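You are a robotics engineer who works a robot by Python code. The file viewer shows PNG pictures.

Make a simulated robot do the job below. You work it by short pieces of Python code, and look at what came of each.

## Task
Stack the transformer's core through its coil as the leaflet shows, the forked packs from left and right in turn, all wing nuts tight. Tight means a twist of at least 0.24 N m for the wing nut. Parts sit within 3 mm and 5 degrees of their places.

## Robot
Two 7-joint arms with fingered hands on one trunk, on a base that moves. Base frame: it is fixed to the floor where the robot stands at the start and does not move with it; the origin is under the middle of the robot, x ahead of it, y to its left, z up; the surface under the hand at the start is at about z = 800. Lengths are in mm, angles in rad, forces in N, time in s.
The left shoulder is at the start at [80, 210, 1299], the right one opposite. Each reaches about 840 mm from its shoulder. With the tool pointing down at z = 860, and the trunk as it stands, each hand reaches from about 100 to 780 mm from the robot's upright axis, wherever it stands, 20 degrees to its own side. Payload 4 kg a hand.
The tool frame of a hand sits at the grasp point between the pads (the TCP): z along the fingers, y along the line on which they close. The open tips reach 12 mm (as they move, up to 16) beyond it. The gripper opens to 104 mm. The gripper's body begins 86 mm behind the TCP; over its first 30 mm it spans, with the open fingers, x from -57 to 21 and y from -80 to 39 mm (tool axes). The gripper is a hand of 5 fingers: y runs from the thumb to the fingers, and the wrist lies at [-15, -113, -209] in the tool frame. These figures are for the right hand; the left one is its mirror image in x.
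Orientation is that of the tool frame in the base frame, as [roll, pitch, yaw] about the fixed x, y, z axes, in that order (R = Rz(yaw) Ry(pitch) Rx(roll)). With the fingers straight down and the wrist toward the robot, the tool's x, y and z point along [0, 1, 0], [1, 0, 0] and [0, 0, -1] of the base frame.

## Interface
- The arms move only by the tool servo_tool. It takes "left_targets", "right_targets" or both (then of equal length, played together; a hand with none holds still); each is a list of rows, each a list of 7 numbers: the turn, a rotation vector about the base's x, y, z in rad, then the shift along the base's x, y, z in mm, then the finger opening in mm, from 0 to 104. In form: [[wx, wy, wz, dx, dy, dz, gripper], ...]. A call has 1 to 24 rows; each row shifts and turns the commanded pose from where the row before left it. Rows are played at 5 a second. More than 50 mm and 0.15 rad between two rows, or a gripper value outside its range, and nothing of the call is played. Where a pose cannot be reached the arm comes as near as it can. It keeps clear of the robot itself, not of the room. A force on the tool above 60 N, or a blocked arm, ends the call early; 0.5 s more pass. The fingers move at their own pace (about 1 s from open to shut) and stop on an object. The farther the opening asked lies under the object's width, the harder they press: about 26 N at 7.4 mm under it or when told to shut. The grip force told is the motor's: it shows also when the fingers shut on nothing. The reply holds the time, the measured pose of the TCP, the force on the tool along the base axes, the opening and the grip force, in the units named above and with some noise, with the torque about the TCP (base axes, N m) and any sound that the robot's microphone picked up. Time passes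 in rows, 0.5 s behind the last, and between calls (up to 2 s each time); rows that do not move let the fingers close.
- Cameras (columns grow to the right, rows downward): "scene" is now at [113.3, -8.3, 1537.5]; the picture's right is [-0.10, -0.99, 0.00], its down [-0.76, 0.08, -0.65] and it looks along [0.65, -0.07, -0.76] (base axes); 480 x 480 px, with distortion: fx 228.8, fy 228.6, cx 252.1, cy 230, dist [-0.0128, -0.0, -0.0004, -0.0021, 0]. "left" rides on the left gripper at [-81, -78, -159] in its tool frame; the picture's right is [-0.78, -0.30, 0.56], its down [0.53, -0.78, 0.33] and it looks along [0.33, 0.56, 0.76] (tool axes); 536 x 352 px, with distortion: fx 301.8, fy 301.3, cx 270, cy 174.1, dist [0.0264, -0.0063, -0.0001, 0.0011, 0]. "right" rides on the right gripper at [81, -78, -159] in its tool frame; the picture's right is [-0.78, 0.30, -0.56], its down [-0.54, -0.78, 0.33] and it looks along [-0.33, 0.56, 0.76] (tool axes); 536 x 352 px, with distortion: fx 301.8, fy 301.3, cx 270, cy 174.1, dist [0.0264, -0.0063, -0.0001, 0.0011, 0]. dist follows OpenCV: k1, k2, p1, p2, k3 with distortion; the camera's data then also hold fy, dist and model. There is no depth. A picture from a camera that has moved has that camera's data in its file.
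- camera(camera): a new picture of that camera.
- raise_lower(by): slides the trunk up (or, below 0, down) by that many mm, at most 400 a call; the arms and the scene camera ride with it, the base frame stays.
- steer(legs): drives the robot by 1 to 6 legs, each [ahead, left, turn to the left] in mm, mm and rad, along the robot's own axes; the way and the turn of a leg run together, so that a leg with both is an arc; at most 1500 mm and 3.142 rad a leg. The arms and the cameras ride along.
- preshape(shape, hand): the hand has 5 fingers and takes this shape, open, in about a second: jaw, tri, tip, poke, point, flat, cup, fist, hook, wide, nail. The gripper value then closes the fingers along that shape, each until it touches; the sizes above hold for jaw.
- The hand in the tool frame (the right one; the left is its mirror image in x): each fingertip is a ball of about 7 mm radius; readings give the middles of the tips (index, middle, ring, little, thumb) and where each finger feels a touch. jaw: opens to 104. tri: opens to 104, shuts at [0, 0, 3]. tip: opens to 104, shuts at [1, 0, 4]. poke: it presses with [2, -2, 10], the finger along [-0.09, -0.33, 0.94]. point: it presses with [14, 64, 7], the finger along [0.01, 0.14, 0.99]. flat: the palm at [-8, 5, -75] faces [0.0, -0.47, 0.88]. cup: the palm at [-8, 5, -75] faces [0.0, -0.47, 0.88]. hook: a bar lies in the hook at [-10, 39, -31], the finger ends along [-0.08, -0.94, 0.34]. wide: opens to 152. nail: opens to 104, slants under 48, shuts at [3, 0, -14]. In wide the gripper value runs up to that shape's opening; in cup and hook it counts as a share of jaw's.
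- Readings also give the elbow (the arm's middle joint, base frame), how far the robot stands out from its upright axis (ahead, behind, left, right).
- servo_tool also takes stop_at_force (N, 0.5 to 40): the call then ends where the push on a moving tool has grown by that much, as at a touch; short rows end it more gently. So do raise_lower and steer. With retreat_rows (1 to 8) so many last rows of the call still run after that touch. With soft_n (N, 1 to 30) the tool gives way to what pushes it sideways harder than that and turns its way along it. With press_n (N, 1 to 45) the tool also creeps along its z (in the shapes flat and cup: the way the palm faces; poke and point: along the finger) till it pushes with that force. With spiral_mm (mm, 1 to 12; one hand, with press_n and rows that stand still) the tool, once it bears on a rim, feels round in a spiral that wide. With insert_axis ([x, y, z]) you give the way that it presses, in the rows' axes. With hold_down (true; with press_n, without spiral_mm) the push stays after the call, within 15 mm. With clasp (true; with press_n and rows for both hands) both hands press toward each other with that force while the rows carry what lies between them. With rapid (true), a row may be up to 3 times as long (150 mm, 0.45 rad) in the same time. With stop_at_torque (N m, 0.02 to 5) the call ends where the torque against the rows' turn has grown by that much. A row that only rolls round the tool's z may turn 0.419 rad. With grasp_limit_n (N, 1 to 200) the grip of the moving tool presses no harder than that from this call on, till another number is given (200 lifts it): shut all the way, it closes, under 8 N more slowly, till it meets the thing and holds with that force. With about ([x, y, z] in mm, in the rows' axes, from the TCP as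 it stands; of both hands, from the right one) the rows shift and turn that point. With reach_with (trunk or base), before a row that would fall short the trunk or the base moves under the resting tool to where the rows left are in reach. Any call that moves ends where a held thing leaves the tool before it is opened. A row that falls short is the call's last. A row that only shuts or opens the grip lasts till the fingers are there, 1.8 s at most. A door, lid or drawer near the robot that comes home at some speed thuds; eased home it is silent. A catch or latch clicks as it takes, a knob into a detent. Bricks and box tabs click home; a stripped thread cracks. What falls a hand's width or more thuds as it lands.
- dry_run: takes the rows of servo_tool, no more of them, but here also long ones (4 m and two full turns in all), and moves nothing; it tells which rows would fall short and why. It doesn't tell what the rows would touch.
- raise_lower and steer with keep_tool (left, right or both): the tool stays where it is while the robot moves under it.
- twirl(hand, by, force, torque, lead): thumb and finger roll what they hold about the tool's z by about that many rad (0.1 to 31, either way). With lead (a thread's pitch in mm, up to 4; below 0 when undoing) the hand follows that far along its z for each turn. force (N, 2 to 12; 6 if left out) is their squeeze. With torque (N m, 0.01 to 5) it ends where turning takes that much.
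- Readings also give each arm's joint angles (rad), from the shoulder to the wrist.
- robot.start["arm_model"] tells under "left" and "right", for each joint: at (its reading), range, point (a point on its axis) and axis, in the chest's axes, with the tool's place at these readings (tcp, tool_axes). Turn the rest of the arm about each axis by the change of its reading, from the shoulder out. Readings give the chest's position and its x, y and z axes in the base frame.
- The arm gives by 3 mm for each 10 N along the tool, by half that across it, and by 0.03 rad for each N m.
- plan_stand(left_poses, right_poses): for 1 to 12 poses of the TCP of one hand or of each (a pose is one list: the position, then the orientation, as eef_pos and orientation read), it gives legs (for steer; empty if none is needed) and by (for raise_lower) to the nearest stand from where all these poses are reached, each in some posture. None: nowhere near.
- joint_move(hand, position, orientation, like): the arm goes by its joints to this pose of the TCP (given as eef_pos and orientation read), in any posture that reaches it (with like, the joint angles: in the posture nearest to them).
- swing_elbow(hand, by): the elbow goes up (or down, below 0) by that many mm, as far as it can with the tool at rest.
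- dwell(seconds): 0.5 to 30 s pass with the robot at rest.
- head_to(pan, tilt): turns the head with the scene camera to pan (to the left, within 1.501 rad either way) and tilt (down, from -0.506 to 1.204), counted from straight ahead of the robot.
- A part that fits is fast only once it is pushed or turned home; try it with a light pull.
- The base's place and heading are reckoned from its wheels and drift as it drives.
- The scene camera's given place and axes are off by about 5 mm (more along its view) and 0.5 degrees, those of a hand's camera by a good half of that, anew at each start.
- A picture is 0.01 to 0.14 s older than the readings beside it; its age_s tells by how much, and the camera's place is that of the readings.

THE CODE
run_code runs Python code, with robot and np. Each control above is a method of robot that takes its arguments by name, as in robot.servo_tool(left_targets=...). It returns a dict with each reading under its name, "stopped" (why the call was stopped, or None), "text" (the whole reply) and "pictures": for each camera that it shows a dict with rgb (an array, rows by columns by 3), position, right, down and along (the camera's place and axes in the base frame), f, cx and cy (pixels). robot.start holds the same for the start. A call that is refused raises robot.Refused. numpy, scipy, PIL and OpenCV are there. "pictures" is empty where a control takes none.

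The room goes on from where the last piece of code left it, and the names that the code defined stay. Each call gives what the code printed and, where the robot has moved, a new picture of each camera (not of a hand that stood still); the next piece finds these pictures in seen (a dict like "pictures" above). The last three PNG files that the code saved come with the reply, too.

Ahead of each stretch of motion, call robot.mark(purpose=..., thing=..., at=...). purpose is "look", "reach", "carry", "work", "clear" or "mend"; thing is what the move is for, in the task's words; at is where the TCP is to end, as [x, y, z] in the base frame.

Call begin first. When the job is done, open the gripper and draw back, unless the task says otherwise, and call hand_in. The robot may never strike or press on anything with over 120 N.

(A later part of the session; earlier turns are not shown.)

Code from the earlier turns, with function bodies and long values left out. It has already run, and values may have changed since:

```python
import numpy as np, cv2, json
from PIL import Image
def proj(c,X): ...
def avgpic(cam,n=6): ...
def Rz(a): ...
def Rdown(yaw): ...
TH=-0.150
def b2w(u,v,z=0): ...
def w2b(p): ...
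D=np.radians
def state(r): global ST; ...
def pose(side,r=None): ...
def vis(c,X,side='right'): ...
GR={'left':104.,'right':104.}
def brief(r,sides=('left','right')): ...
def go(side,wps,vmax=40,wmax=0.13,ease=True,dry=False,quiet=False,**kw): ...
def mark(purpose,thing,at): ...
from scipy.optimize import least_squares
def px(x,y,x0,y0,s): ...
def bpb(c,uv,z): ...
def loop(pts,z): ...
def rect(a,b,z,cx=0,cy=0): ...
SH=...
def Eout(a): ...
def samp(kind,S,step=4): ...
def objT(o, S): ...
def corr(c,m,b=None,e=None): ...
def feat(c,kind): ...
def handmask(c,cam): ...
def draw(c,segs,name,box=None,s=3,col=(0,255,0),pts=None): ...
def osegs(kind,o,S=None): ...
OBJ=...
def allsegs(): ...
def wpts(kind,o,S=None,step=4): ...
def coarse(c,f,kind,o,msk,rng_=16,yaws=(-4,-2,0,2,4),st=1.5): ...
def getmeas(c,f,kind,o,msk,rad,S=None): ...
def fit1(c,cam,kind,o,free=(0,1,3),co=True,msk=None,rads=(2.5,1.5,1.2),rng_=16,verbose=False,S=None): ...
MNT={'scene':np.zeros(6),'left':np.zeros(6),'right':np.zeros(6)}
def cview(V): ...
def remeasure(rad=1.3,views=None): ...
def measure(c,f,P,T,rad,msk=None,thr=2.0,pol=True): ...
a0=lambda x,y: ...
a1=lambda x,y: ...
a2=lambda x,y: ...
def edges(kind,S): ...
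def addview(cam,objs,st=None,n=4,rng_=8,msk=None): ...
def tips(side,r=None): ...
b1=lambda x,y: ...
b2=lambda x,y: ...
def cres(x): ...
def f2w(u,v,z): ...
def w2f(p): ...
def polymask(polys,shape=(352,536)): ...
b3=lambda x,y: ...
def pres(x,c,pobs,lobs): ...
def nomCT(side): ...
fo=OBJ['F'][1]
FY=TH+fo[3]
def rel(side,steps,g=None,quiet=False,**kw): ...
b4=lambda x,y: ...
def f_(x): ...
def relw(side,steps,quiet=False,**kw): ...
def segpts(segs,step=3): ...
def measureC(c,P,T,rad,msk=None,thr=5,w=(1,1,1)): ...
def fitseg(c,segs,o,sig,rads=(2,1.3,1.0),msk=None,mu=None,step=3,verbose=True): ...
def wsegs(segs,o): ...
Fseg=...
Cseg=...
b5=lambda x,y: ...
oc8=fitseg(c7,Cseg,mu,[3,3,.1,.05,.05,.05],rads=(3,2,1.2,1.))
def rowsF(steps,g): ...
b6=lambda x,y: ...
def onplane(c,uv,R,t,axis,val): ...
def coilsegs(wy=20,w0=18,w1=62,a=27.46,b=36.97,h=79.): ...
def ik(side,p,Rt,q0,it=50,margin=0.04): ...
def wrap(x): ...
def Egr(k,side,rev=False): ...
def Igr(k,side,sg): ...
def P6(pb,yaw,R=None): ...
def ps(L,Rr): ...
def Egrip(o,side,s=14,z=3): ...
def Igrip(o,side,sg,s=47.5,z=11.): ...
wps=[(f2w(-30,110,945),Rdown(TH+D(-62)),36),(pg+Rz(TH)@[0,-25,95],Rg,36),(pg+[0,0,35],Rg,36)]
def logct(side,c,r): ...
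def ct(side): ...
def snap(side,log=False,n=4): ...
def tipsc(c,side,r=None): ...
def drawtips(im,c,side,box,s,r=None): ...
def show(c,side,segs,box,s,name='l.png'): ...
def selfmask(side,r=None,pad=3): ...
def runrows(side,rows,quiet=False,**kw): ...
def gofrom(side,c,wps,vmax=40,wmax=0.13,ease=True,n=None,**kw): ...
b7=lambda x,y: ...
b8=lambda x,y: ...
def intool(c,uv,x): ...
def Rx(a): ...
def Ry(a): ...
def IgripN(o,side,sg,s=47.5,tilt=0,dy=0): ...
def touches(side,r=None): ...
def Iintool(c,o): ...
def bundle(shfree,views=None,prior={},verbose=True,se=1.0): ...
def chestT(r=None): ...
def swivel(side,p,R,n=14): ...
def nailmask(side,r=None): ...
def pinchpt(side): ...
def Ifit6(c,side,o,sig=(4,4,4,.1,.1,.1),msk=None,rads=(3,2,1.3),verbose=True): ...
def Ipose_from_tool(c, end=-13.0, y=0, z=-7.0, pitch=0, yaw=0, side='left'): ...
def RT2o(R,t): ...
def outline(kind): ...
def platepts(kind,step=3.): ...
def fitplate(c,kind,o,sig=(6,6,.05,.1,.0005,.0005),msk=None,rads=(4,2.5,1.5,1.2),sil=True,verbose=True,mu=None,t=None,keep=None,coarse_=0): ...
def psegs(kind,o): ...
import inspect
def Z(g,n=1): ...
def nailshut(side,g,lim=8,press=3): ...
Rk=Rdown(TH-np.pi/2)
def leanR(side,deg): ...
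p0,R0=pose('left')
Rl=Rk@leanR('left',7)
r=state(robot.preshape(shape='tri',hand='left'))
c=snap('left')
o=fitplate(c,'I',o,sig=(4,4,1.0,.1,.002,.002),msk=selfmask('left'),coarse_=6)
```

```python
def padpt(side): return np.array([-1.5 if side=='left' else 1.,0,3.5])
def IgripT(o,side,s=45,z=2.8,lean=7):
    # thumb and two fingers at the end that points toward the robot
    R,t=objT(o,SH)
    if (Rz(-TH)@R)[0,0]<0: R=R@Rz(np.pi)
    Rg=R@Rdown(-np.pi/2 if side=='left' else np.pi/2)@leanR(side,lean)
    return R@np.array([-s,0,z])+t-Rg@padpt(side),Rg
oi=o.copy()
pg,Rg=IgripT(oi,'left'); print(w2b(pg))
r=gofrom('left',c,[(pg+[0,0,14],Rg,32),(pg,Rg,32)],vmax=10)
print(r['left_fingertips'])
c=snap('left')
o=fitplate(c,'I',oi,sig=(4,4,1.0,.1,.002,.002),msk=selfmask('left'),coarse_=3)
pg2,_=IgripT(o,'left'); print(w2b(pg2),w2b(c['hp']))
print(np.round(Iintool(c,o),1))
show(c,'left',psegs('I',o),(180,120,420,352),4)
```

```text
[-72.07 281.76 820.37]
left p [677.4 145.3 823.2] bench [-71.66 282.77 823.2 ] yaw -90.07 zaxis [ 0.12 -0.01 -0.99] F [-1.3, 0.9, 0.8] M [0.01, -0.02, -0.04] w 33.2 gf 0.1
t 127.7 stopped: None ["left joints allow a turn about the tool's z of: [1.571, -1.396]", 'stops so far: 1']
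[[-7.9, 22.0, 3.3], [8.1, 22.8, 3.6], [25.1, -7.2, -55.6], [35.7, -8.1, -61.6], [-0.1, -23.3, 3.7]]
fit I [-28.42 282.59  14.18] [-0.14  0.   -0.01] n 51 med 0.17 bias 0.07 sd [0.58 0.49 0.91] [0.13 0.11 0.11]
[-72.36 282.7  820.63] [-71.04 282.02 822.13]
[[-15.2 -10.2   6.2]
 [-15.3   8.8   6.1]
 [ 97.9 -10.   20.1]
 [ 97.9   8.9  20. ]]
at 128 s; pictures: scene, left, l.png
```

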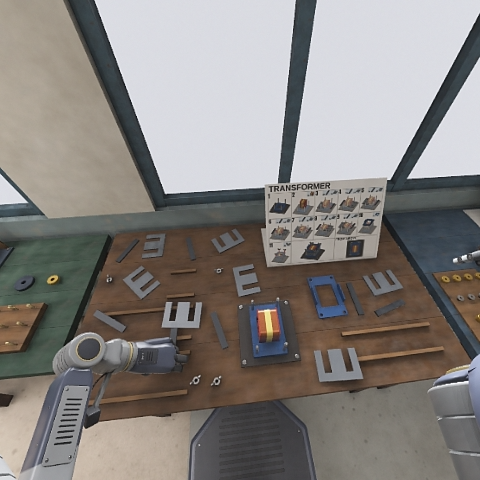

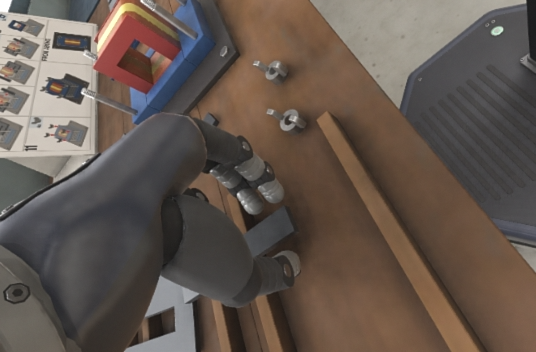

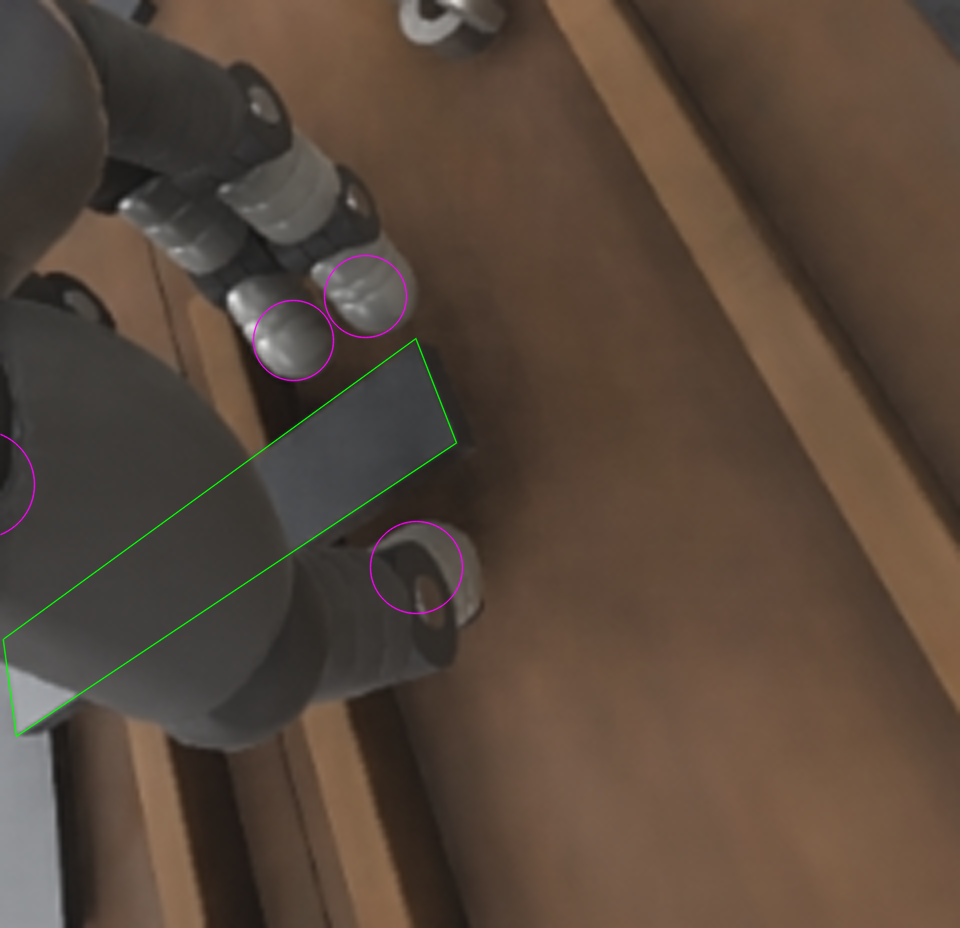

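```python
r=relw('left',[(-1.2,0.3,-2.0)],quiet=True)
r=runrows('left',Z(0,1),grasp_limit_n=20)
print(r['left_fingertips']); touches('left')
c=snap('left')
o=fitplate(c,'I',o,sig=(2,2,1.0,.1,.1,.05),msk=selfmask('left'),coarse_=2)
print(np.round(Iintool(c,o),1))
show(c,'left',psegs('I',o),(180,120,420,352),4)
```

```text
left p [677.5 145.6 820.8] bench [-71.61 283.08 820.8 ] yaw -90.08 zaxis [ 0.12 -0.01 -0.99] F [-0.7, -0.3, 0.3] M [-0.02, 0.01, 0.0] w 14.4 gf 20.1
t 129.7 stopped: None ['left_mean force: [0.02, -0.09, 0.16]', 'left_touch: [[-8.3, 9.3, 3.9], [9.1, 10.0, 3.8], -, -, [-0.2, -9.4, 3.4]]', 'right_mean force: [-0.1, -0.19, 0.12]', "left joints allow a turn about the tool's z of: [1.571, -1.396]", 'stops so far: 1']
[[-8.6, 15.6, 3.5], [8.8, 14.5, 4.4], [24.7, -7.2, -59.9], [35.2, -8.0, -65.6], [-0.5, -13.1, 2.8]]
  touch 0 [-8.3, 9.3, 3.9] bench [-79.39 273.81 815.88]
  touch 1 [9.1, 10.0, 3.8] bench [-62.13 273.08 818.08]
  touch 4 [-0.2, -9.4, 3.4] bench [-71.38 292.49 817.44]
fit I [-28.79 281.93  14.29] [0.33 2.21 0.85] n 29 med 0.11 bias -0.0 sd [0.91 0.55 0.94] [0.63 1.91 1.21]
[[-13.4  -9.1   3.2]
 [-13.4   9.9   3.9]
 [ 99.5  -9.9  18.8]
 [ 99.5   9.1  19.5]]
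at 130 s; pictures: scene, left, l.png
```

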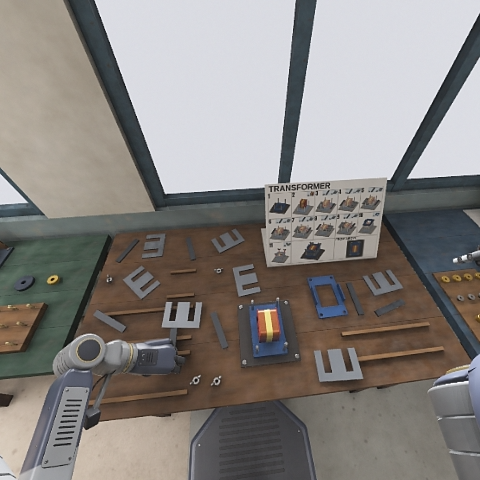

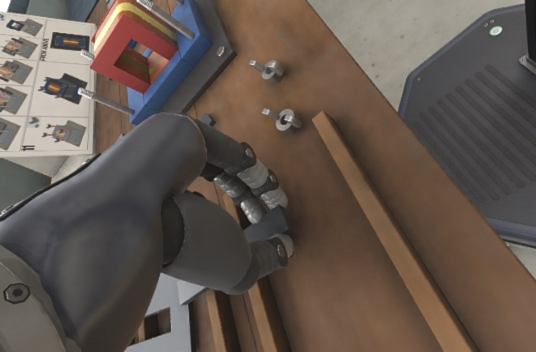

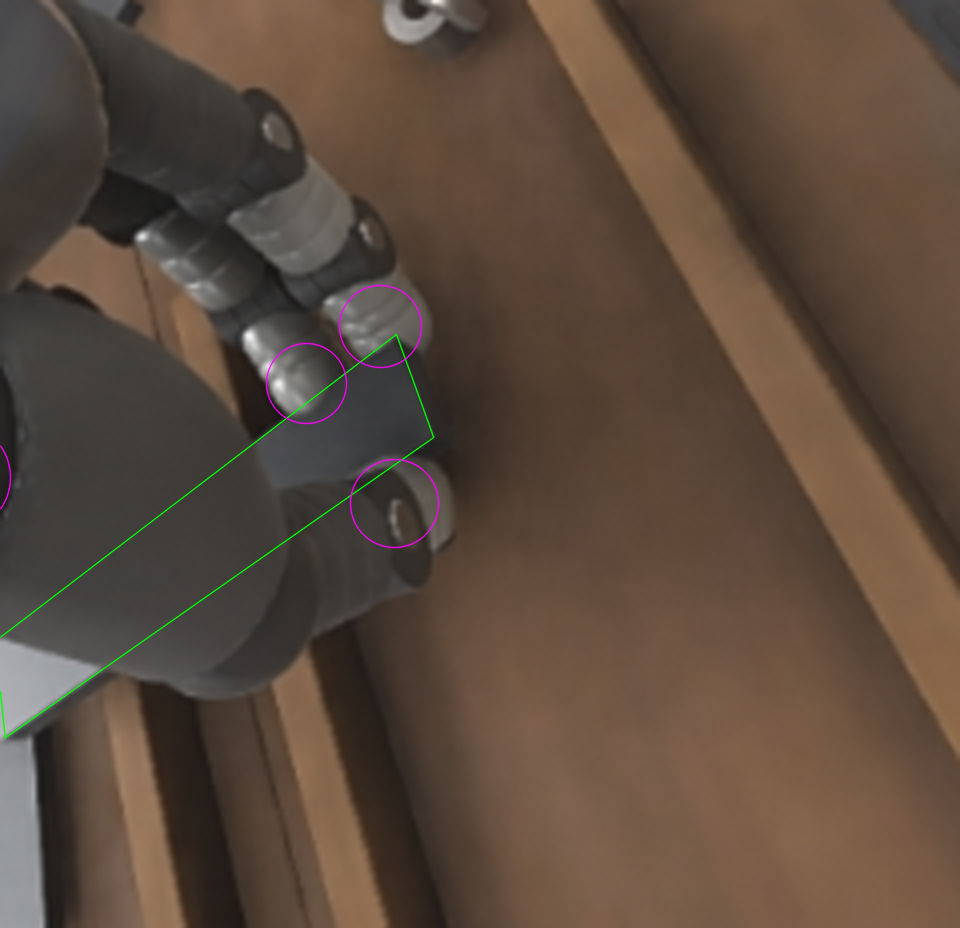

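```python
mark('carry','straight pack',f2w(-46,-41,835))
cg0=c
r=relw('left',[(0,0,4),(0,0,8),(0,0,8)])
print(r['left_fingertips'])
c=snap('left')
o1=o.copy(); o1[2]+=c['hp'][2]-cg0['hp'][2]
o1=fitplate(c,'I',o1,sig=(2,2,1.0,.1,.1,.1),msk=selfmask('left'),coarse_=2)
print(np.round(Iintool(c,o1),1))
show(c,'left',psegs('I',o1),(180,120,420,352),4)
sc=avgpic('scene',6)
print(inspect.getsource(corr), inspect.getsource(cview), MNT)
Image.fromarray(draw(corr(sc,MNT['scene']),psegs('I',o1),None,(130,280,230,400),8)).save('s.png')
```

```text
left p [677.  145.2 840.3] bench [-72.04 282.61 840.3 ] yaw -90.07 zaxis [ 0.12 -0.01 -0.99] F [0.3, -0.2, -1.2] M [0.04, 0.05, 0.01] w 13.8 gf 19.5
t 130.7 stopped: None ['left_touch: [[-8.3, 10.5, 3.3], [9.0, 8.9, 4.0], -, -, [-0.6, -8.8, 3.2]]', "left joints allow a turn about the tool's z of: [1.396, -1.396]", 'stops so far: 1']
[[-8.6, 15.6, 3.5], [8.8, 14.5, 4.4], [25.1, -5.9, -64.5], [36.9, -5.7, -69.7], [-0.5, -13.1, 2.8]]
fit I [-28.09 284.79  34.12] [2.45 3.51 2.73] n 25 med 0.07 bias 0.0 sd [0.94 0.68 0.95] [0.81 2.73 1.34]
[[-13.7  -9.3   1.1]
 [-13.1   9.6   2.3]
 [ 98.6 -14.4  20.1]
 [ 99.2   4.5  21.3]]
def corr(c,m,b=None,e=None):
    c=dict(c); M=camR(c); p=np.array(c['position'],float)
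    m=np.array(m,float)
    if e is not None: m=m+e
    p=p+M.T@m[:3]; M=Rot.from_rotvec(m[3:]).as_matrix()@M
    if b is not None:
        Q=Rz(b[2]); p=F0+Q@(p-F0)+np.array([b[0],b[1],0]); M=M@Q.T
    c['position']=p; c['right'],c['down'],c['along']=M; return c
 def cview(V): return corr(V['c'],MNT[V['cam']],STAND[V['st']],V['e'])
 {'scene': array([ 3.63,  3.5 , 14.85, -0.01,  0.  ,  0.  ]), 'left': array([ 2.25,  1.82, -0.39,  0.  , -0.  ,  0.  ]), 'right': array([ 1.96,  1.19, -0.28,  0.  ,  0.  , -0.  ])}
at 131 s; pictures: scene, left, l.png, s.png
```

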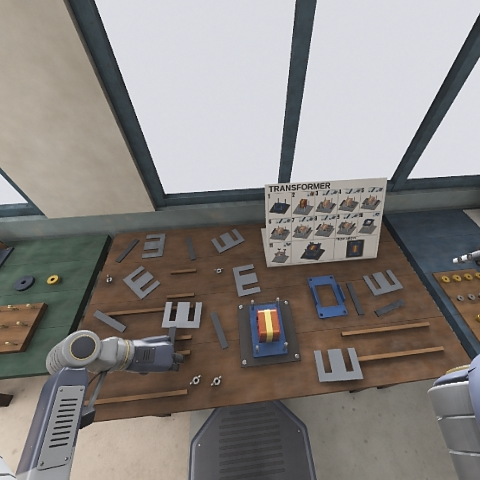

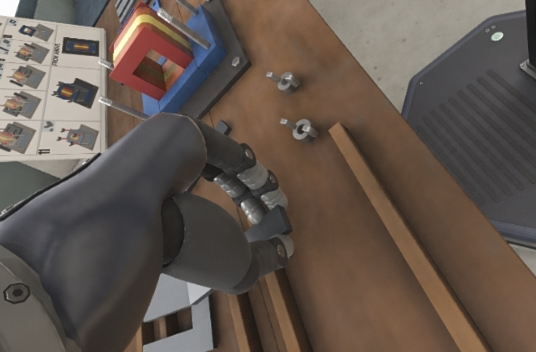

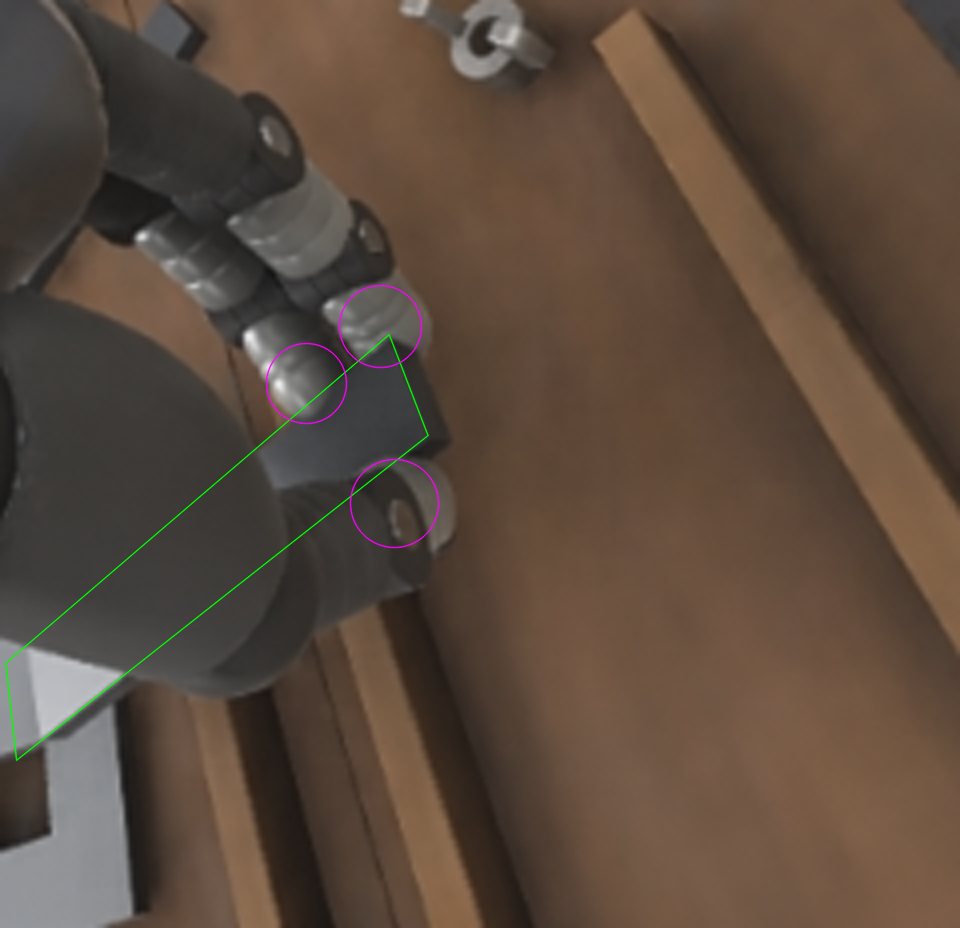

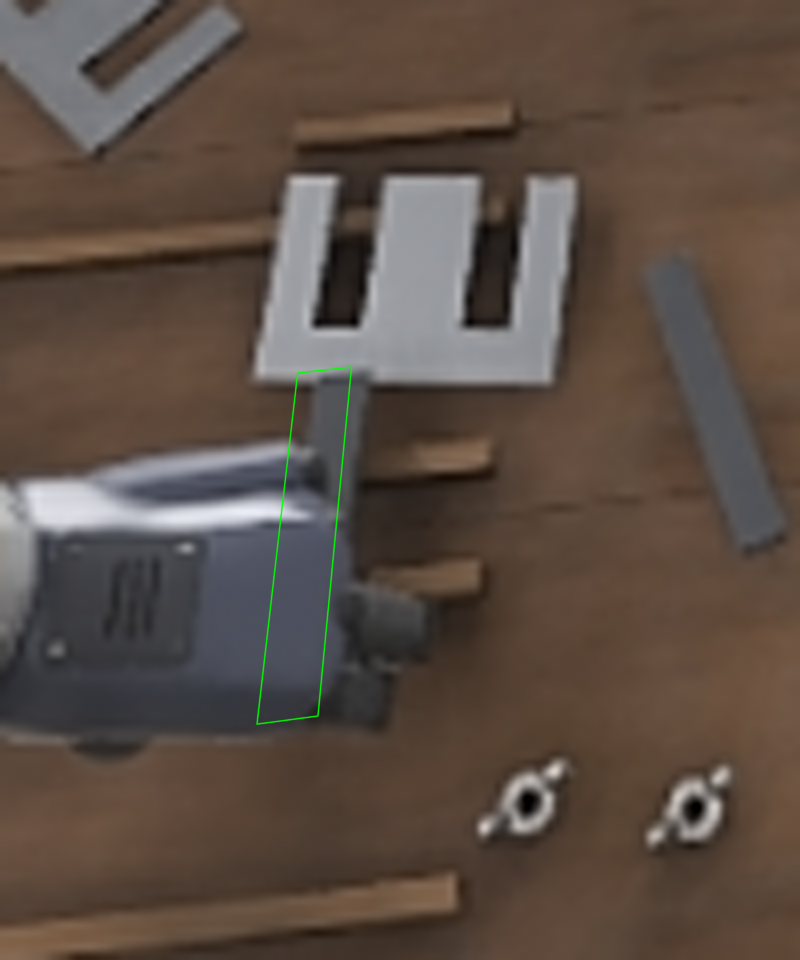

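```python
def zoom(c,box,s,name,segs=[],gam=1.):
    cc=dict(c); cc['rgb']=(255*(np.array(c['rgb'],float)/255)**gam)
    cc['rgb']=cc['rgb'].astype(np.uint8)
    Image.fromarray(draw(cc,segs,None,box,s)).save(name)
o1=o.copy(); o1[2]+=c['hp'][2]-cg0['hp'][2]; o1[:2]+=(w2b(c['hp'])-w2b(cg0['hp']))[:2]; o1[3:]=[0,0,0.02]
zoom(c,(170,180,310,320),8,'l.png',psegs('I',o1),0.7)
zoom(cg0,(170,180,310,320),8,'r.png',psegs('I',oi*0+np.array([-28.42,282.3,14.18,-0.002,0,0])),0.7)
```

```text
at 131 s; pictures: l.png, r.png
```

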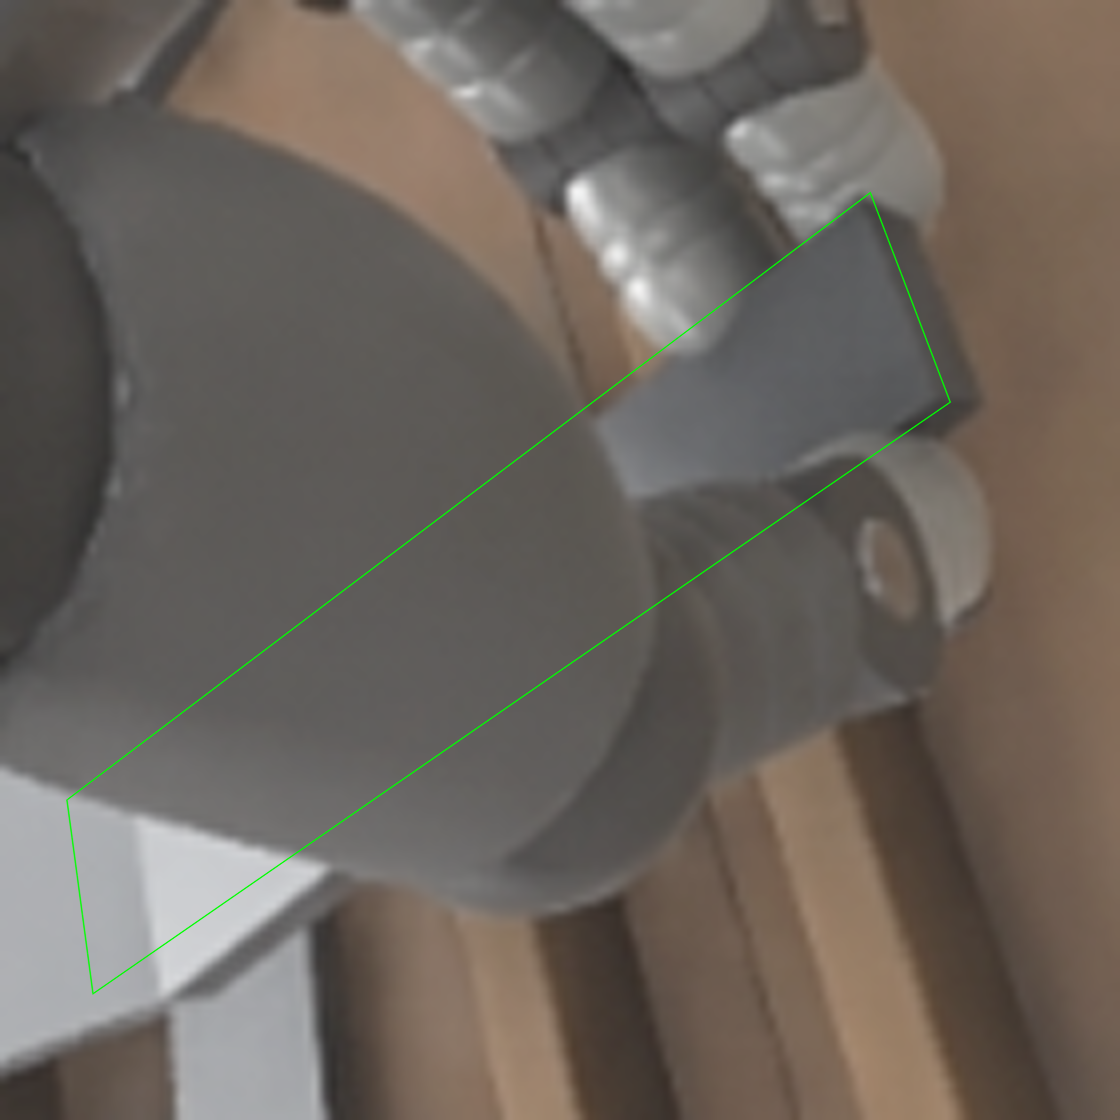

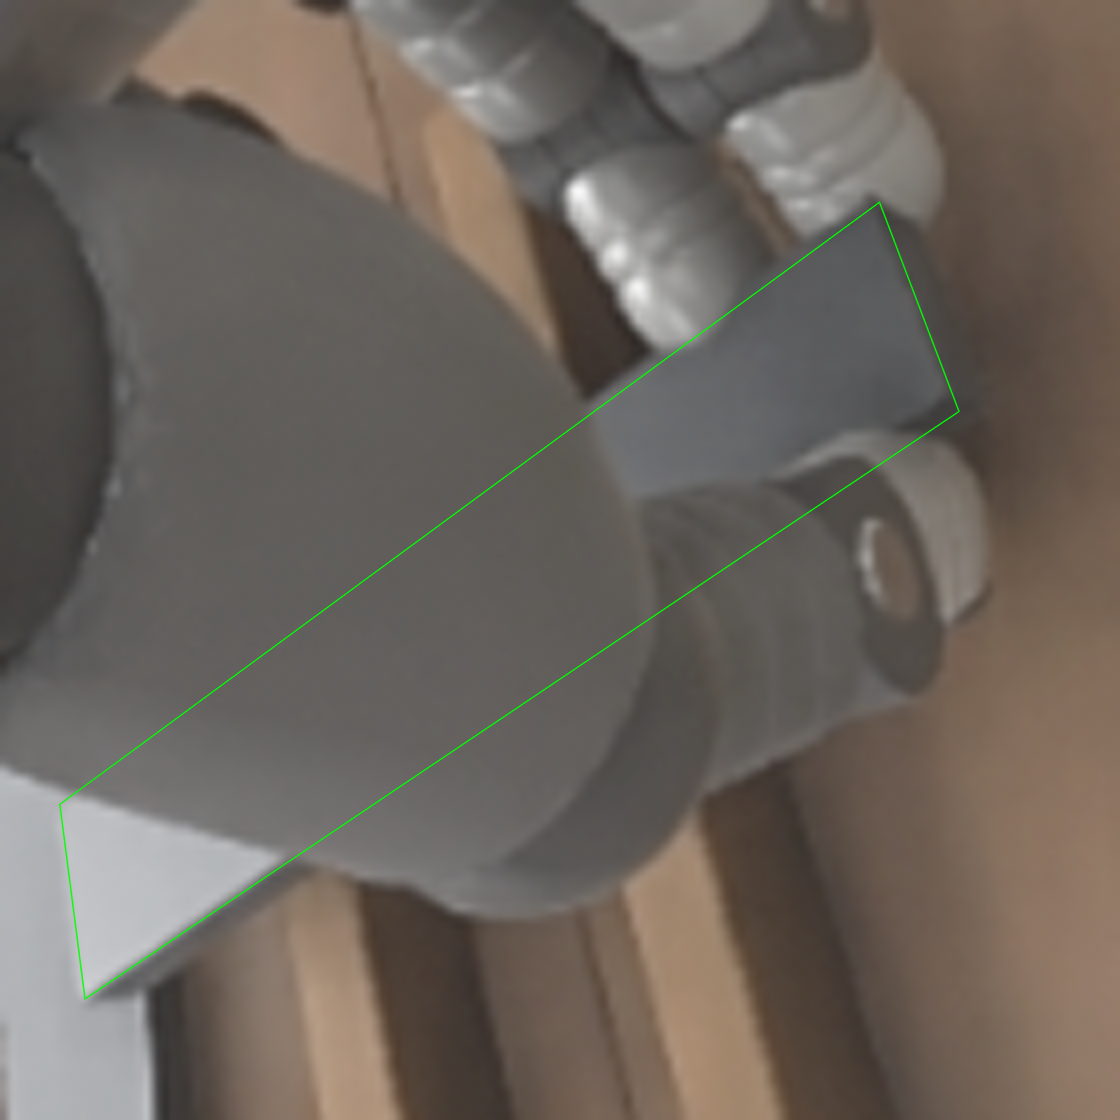

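```python
def unz(q,box,s): return (np.array(q,float)+.5)/s-.5+np.array(box[:2])
def fitpts(c,o,pts,lines=[],sig=(2,2,1.,.1,.05,.2),sp=0.4,verbose=True):
    # pts: [(local xyz, pixel)], lines: [(localA, localB, pixel)]
    o=np.array(o,float); sig=np.array(sig,float)
    def res(x):
        R,t=objT(x,SH); out=[]
        for X,q in pts: out+=list((proj(c,R@np.array(X,float)+t)-q)/sp)
        for A,B_,q in lines:
            a,b=proj(c,R@np.array(A,float)+t),proj(c,R@np.array(B_,float)+t); d=(b-a)/np.linalg.norm(b-a)
            out.append((d[0]*(q-a)[1]-d[1]*(q-a)[0])/sp)
        return np.r_[out,(x-o)/sig]
    sol=least_squares(res,o,x_scale=[1,1,1,.01,.01,.01])
    if verbose: print('fit',sol.x[:3],np.degrees(sol.x[3:]),'res',np.round(sol.fun[:-6]*sp,1))
    return sol.x
B=(170,180,310,320)
o2=fitpts(c,o1,[((-57,-9.5,5),unz((866,197),B,8)),((-57,9.5,5),unz((945,398),B,8)),((57,9.5,5),unz((165,1000),B,8))],[((57,9.5,5),(57,-9.5,5),unz((135,820),B,8)),((-57,-9.5,5),(0,-9.5,5),unz((600,420),B,8))],sig=(3,3,3,.1,.1,.2))
print(np.round(Iintool(c,o2),1))
zoom(c,B,8,'l.png',psegs('I',o2),0.7)
Image.fromarray(draw(corr(sc,MNT['scene']),psegs('I',o2),None,(130,280,230,400),8)).save('s.png')
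```

```text
fit [-27.15 282.4   29.26] [0.88 0.52 4.79] res [-0.1 -0.3  0.1  0.3 -0.2  0.1 -0.1 -0.1]
[[-12.9  -8.6   4.6]
 [-12.6  10.4   4.7]
 [ 98.8 -10.4  27.6]
 [ 99.1   8.6  27.7]]
at 131 s; pictures: l.png, s.png
```

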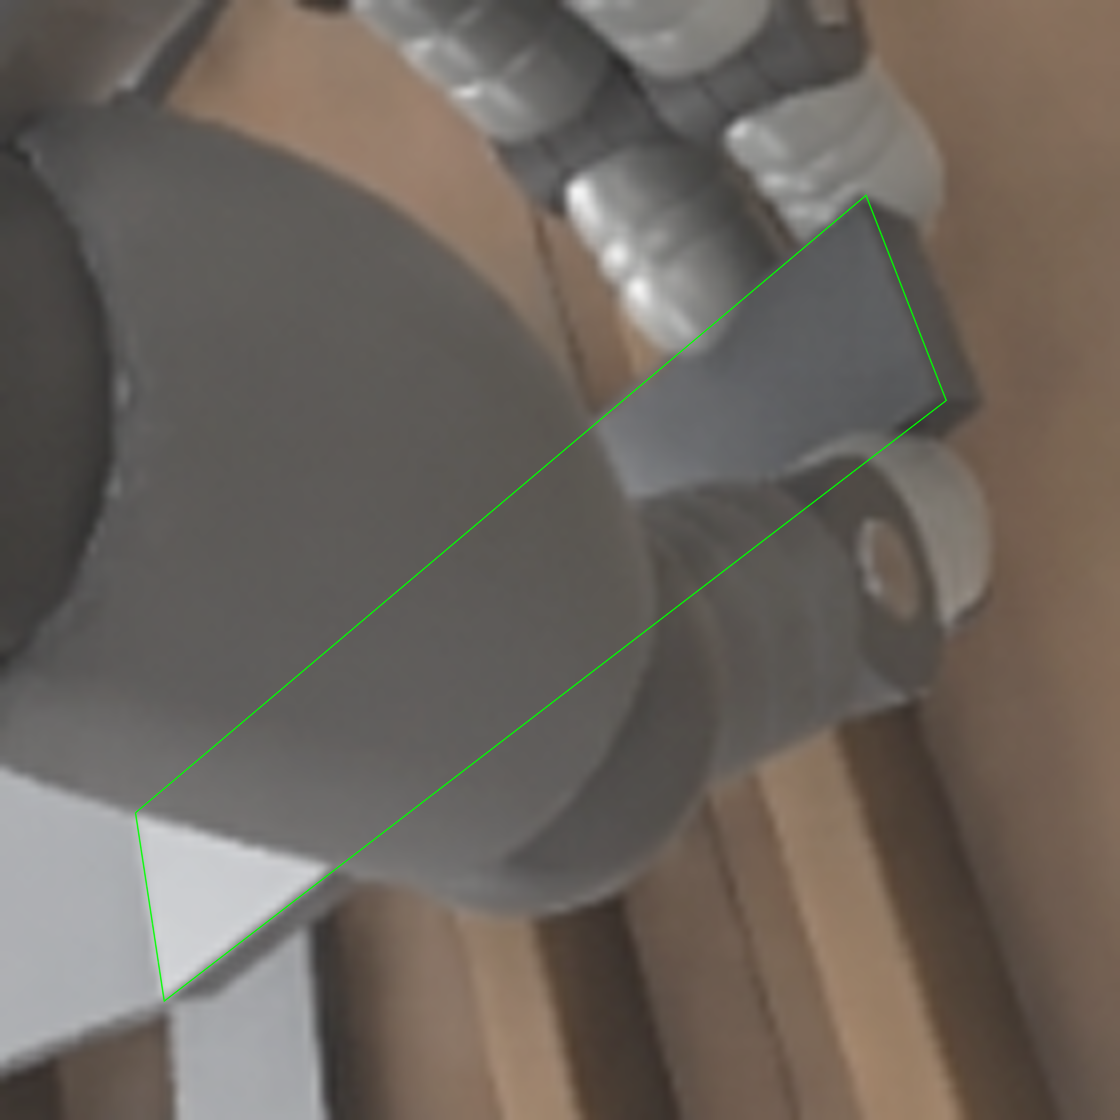

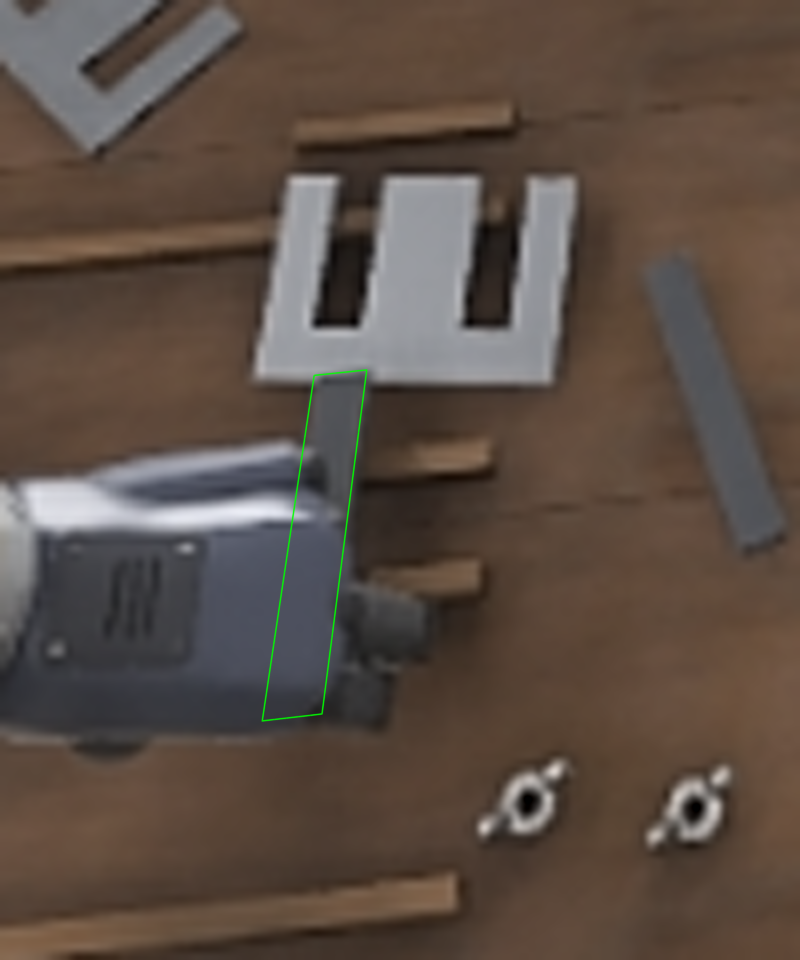

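```python
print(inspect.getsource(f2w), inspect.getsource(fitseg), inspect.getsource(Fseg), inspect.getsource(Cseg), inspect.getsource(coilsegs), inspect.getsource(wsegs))
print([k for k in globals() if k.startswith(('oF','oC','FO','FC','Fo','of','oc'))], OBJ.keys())
def inhand(c,o):
    R,t=objT(o,SH); return c['hR'].T@R, c['hR'].T@(t-c['hp'])
def fromhand(c,H):
    return RT2o(c['hR']@H[0], c['hR']@H[1]+c['hp'])
def handfor(H,R,t):
    Rh=R@H[0].T; return t-Rh@H[1],Rh
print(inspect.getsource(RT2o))
H=inhand(c,o2)
ph,Rh=handfor(H,Rz(FY)@Ry(D(3)),f2w(-0.5,-53,900))
print(w2f(ph))
p0,R0=pose('left')
wps=[(p0+Rz(TH)@np.array([8,-40,55]),R0,0),(b2w(-52,120,920),Rh,0),(ph+Rz(FY)@np.array([0,10,12]),Rh,0),(ph,Rh,0)]
go('left',wps,dry=True)
```

```text
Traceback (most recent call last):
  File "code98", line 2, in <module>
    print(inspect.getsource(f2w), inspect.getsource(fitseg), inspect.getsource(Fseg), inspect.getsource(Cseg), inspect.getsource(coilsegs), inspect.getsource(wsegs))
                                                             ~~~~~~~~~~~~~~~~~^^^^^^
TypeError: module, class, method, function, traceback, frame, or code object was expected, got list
at 131 s; pictures: none, as the robot has not moved
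```

```python
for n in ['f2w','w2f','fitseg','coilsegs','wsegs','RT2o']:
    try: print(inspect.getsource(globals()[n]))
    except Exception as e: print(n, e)
print(len(Fseg),Fseg[:30]); print(type(Cseg))
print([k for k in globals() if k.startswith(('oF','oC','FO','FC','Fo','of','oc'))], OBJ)
def inhand(c,o):
    R,t=objT(o,SH); return c['hR'].T@R, c['hR'].T@(t-c['hp'])
def fromhand(c,H):
    return RT2o(c['hR']@H[0], c['hR']@H[1]+c['hp'])
def handfor(H,R,t):
    Rh=R@H[0].T; return t-Rh@H[1],Rh
H=inhand(c,o2)
ph,Rh=handfor(H,Rz(FY)@Ry(D(3)),f2w(-0.5,-53,900))
print(w2f(ph))
p0,R0=pose('left')
wps=[(p0+Rz(TH)@np.array([8,-40,55]),R0,0),(b2w(-52,120,920),Rh,0),(ph+Rz(FY)@np.array([0,10,12]),Rh,0),(ph,Rh,0)]
go('left',wps,dry=True)
```

```text
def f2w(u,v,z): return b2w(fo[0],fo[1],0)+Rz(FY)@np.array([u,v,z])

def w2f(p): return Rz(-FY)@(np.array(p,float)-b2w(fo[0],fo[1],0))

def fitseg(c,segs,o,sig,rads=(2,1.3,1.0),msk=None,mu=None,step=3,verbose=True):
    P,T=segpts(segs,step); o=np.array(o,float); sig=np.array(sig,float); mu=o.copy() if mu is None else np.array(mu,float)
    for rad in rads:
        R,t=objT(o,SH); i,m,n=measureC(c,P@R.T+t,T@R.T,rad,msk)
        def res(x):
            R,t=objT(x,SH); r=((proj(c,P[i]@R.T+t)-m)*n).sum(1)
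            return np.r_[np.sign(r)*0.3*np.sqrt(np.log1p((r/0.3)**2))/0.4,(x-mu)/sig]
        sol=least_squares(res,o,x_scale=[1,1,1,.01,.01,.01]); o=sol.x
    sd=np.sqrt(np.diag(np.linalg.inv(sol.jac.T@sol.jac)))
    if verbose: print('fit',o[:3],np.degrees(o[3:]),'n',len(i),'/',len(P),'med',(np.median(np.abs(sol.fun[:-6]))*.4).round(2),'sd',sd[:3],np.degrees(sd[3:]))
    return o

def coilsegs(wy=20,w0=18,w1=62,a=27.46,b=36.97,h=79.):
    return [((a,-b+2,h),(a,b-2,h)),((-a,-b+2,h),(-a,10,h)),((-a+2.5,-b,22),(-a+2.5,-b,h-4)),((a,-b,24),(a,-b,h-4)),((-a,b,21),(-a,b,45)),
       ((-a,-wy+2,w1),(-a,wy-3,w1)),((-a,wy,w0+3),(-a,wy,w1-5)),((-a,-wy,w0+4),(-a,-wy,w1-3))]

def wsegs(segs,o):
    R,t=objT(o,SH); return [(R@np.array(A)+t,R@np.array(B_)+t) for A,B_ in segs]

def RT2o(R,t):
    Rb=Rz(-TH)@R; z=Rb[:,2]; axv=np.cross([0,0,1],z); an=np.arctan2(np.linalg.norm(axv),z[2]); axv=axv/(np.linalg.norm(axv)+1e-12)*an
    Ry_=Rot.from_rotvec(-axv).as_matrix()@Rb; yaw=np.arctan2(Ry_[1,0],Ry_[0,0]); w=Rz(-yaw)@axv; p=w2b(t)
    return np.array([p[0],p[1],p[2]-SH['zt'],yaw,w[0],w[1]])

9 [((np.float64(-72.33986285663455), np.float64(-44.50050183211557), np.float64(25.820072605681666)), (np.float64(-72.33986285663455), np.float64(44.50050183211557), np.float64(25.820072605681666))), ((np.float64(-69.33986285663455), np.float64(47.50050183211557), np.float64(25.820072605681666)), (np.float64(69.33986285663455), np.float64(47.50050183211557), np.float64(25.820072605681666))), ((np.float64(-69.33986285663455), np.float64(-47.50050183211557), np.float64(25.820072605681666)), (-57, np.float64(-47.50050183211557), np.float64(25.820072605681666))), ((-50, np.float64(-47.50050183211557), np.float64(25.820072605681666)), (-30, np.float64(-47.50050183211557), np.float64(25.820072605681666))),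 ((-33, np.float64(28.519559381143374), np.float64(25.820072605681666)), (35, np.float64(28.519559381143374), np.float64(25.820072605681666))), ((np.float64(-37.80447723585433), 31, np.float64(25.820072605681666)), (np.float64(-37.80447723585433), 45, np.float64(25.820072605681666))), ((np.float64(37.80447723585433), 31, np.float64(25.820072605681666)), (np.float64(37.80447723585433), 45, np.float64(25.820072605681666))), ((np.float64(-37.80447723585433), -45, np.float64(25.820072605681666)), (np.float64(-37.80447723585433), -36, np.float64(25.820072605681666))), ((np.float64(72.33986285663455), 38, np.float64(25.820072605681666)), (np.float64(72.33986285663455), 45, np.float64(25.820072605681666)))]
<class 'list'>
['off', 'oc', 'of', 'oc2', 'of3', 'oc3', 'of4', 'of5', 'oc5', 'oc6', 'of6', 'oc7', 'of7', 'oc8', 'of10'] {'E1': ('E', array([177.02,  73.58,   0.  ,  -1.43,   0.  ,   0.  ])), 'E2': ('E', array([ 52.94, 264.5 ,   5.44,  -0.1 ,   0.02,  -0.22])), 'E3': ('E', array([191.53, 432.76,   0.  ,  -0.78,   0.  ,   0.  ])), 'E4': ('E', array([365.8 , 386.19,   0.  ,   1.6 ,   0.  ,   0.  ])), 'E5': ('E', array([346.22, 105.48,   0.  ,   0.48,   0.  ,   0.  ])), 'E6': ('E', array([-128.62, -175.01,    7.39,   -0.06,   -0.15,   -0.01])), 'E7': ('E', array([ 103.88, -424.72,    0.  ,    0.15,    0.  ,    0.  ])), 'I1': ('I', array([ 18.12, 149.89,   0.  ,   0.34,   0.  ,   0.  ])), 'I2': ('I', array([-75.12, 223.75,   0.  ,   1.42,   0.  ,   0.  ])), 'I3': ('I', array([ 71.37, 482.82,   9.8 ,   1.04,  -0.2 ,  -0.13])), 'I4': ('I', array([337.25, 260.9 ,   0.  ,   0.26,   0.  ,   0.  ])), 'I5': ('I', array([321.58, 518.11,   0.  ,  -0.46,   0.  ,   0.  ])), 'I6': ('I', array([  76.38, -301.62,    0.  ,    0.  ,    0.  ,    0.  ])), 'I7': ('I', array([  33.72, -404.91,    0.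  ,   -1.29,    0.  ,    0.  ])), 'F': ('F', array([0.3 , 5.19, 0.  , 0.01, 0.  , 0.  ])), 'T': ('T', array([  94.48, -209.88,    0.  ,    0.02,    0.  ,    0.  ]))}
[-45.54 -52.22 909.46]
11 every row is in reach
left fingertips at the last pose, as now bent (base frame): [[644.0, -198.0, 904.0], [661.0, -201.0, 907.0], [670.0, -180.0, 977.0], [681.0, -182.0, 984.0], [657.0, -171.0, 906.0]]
at 131 s; pictures: scene
```

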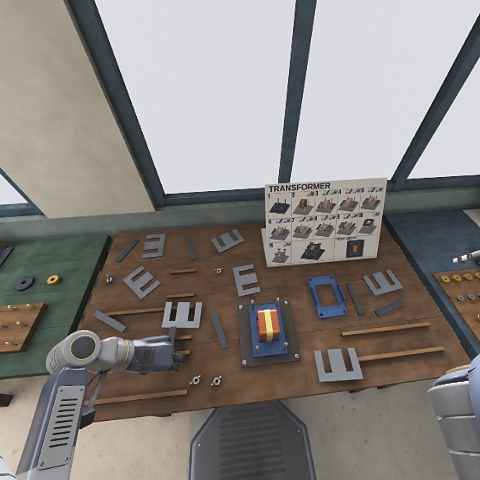

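```python
wps=[(p0+Rz(TH)@np.array([8,-50,60]),R0,0),(b2w(-52,120,928),Rh,0),(ph+Rz(FY)@np.array([0,15,17]),Rh,0),(ph+[0,0,4],Rh,0)]
r=go('left',wps,vmax=35)
c=snap('left')
oh=fromhand(c,H)
oF=np.array([fo[0],fo[1],0,FY-TH,0,0])
zoom(c,(0,0,536,352),2.5,'l.png',psegs('I',oh)+osegs('F',oF),0.8)
zoom(c,B,8,'r.png',psegs('I',oh),0.7)
print(oc8, fo)
```

```text
left p [ 654.  -184.3  912.2] bench [-45.54 -46.63 912.2 ] yaw -90.69 zaxis [ 0.15 -0.03 -0.99] F [-0.2, 0.5, -1.6] M [0.02, 0.06, 0.0] w 13.8 gf 19.9
t 134.2 stopped: None ['left_touch: [[-8.1, 10.3, 4.0], [8.2, 10.7, 3.3], -, -, [1.2, -9.4, 2.9]]', "left joints allow a turn about the tool's z of: [3.142, -3.84]", 'stops so far: 1']
[ 1.56  6.5  23.56 -1.54  0.01  0.01] [0.25 4.85 0.   0.01 0.   0.  ]
at 134 s; pictures: scene, left, l.png, r.png
```

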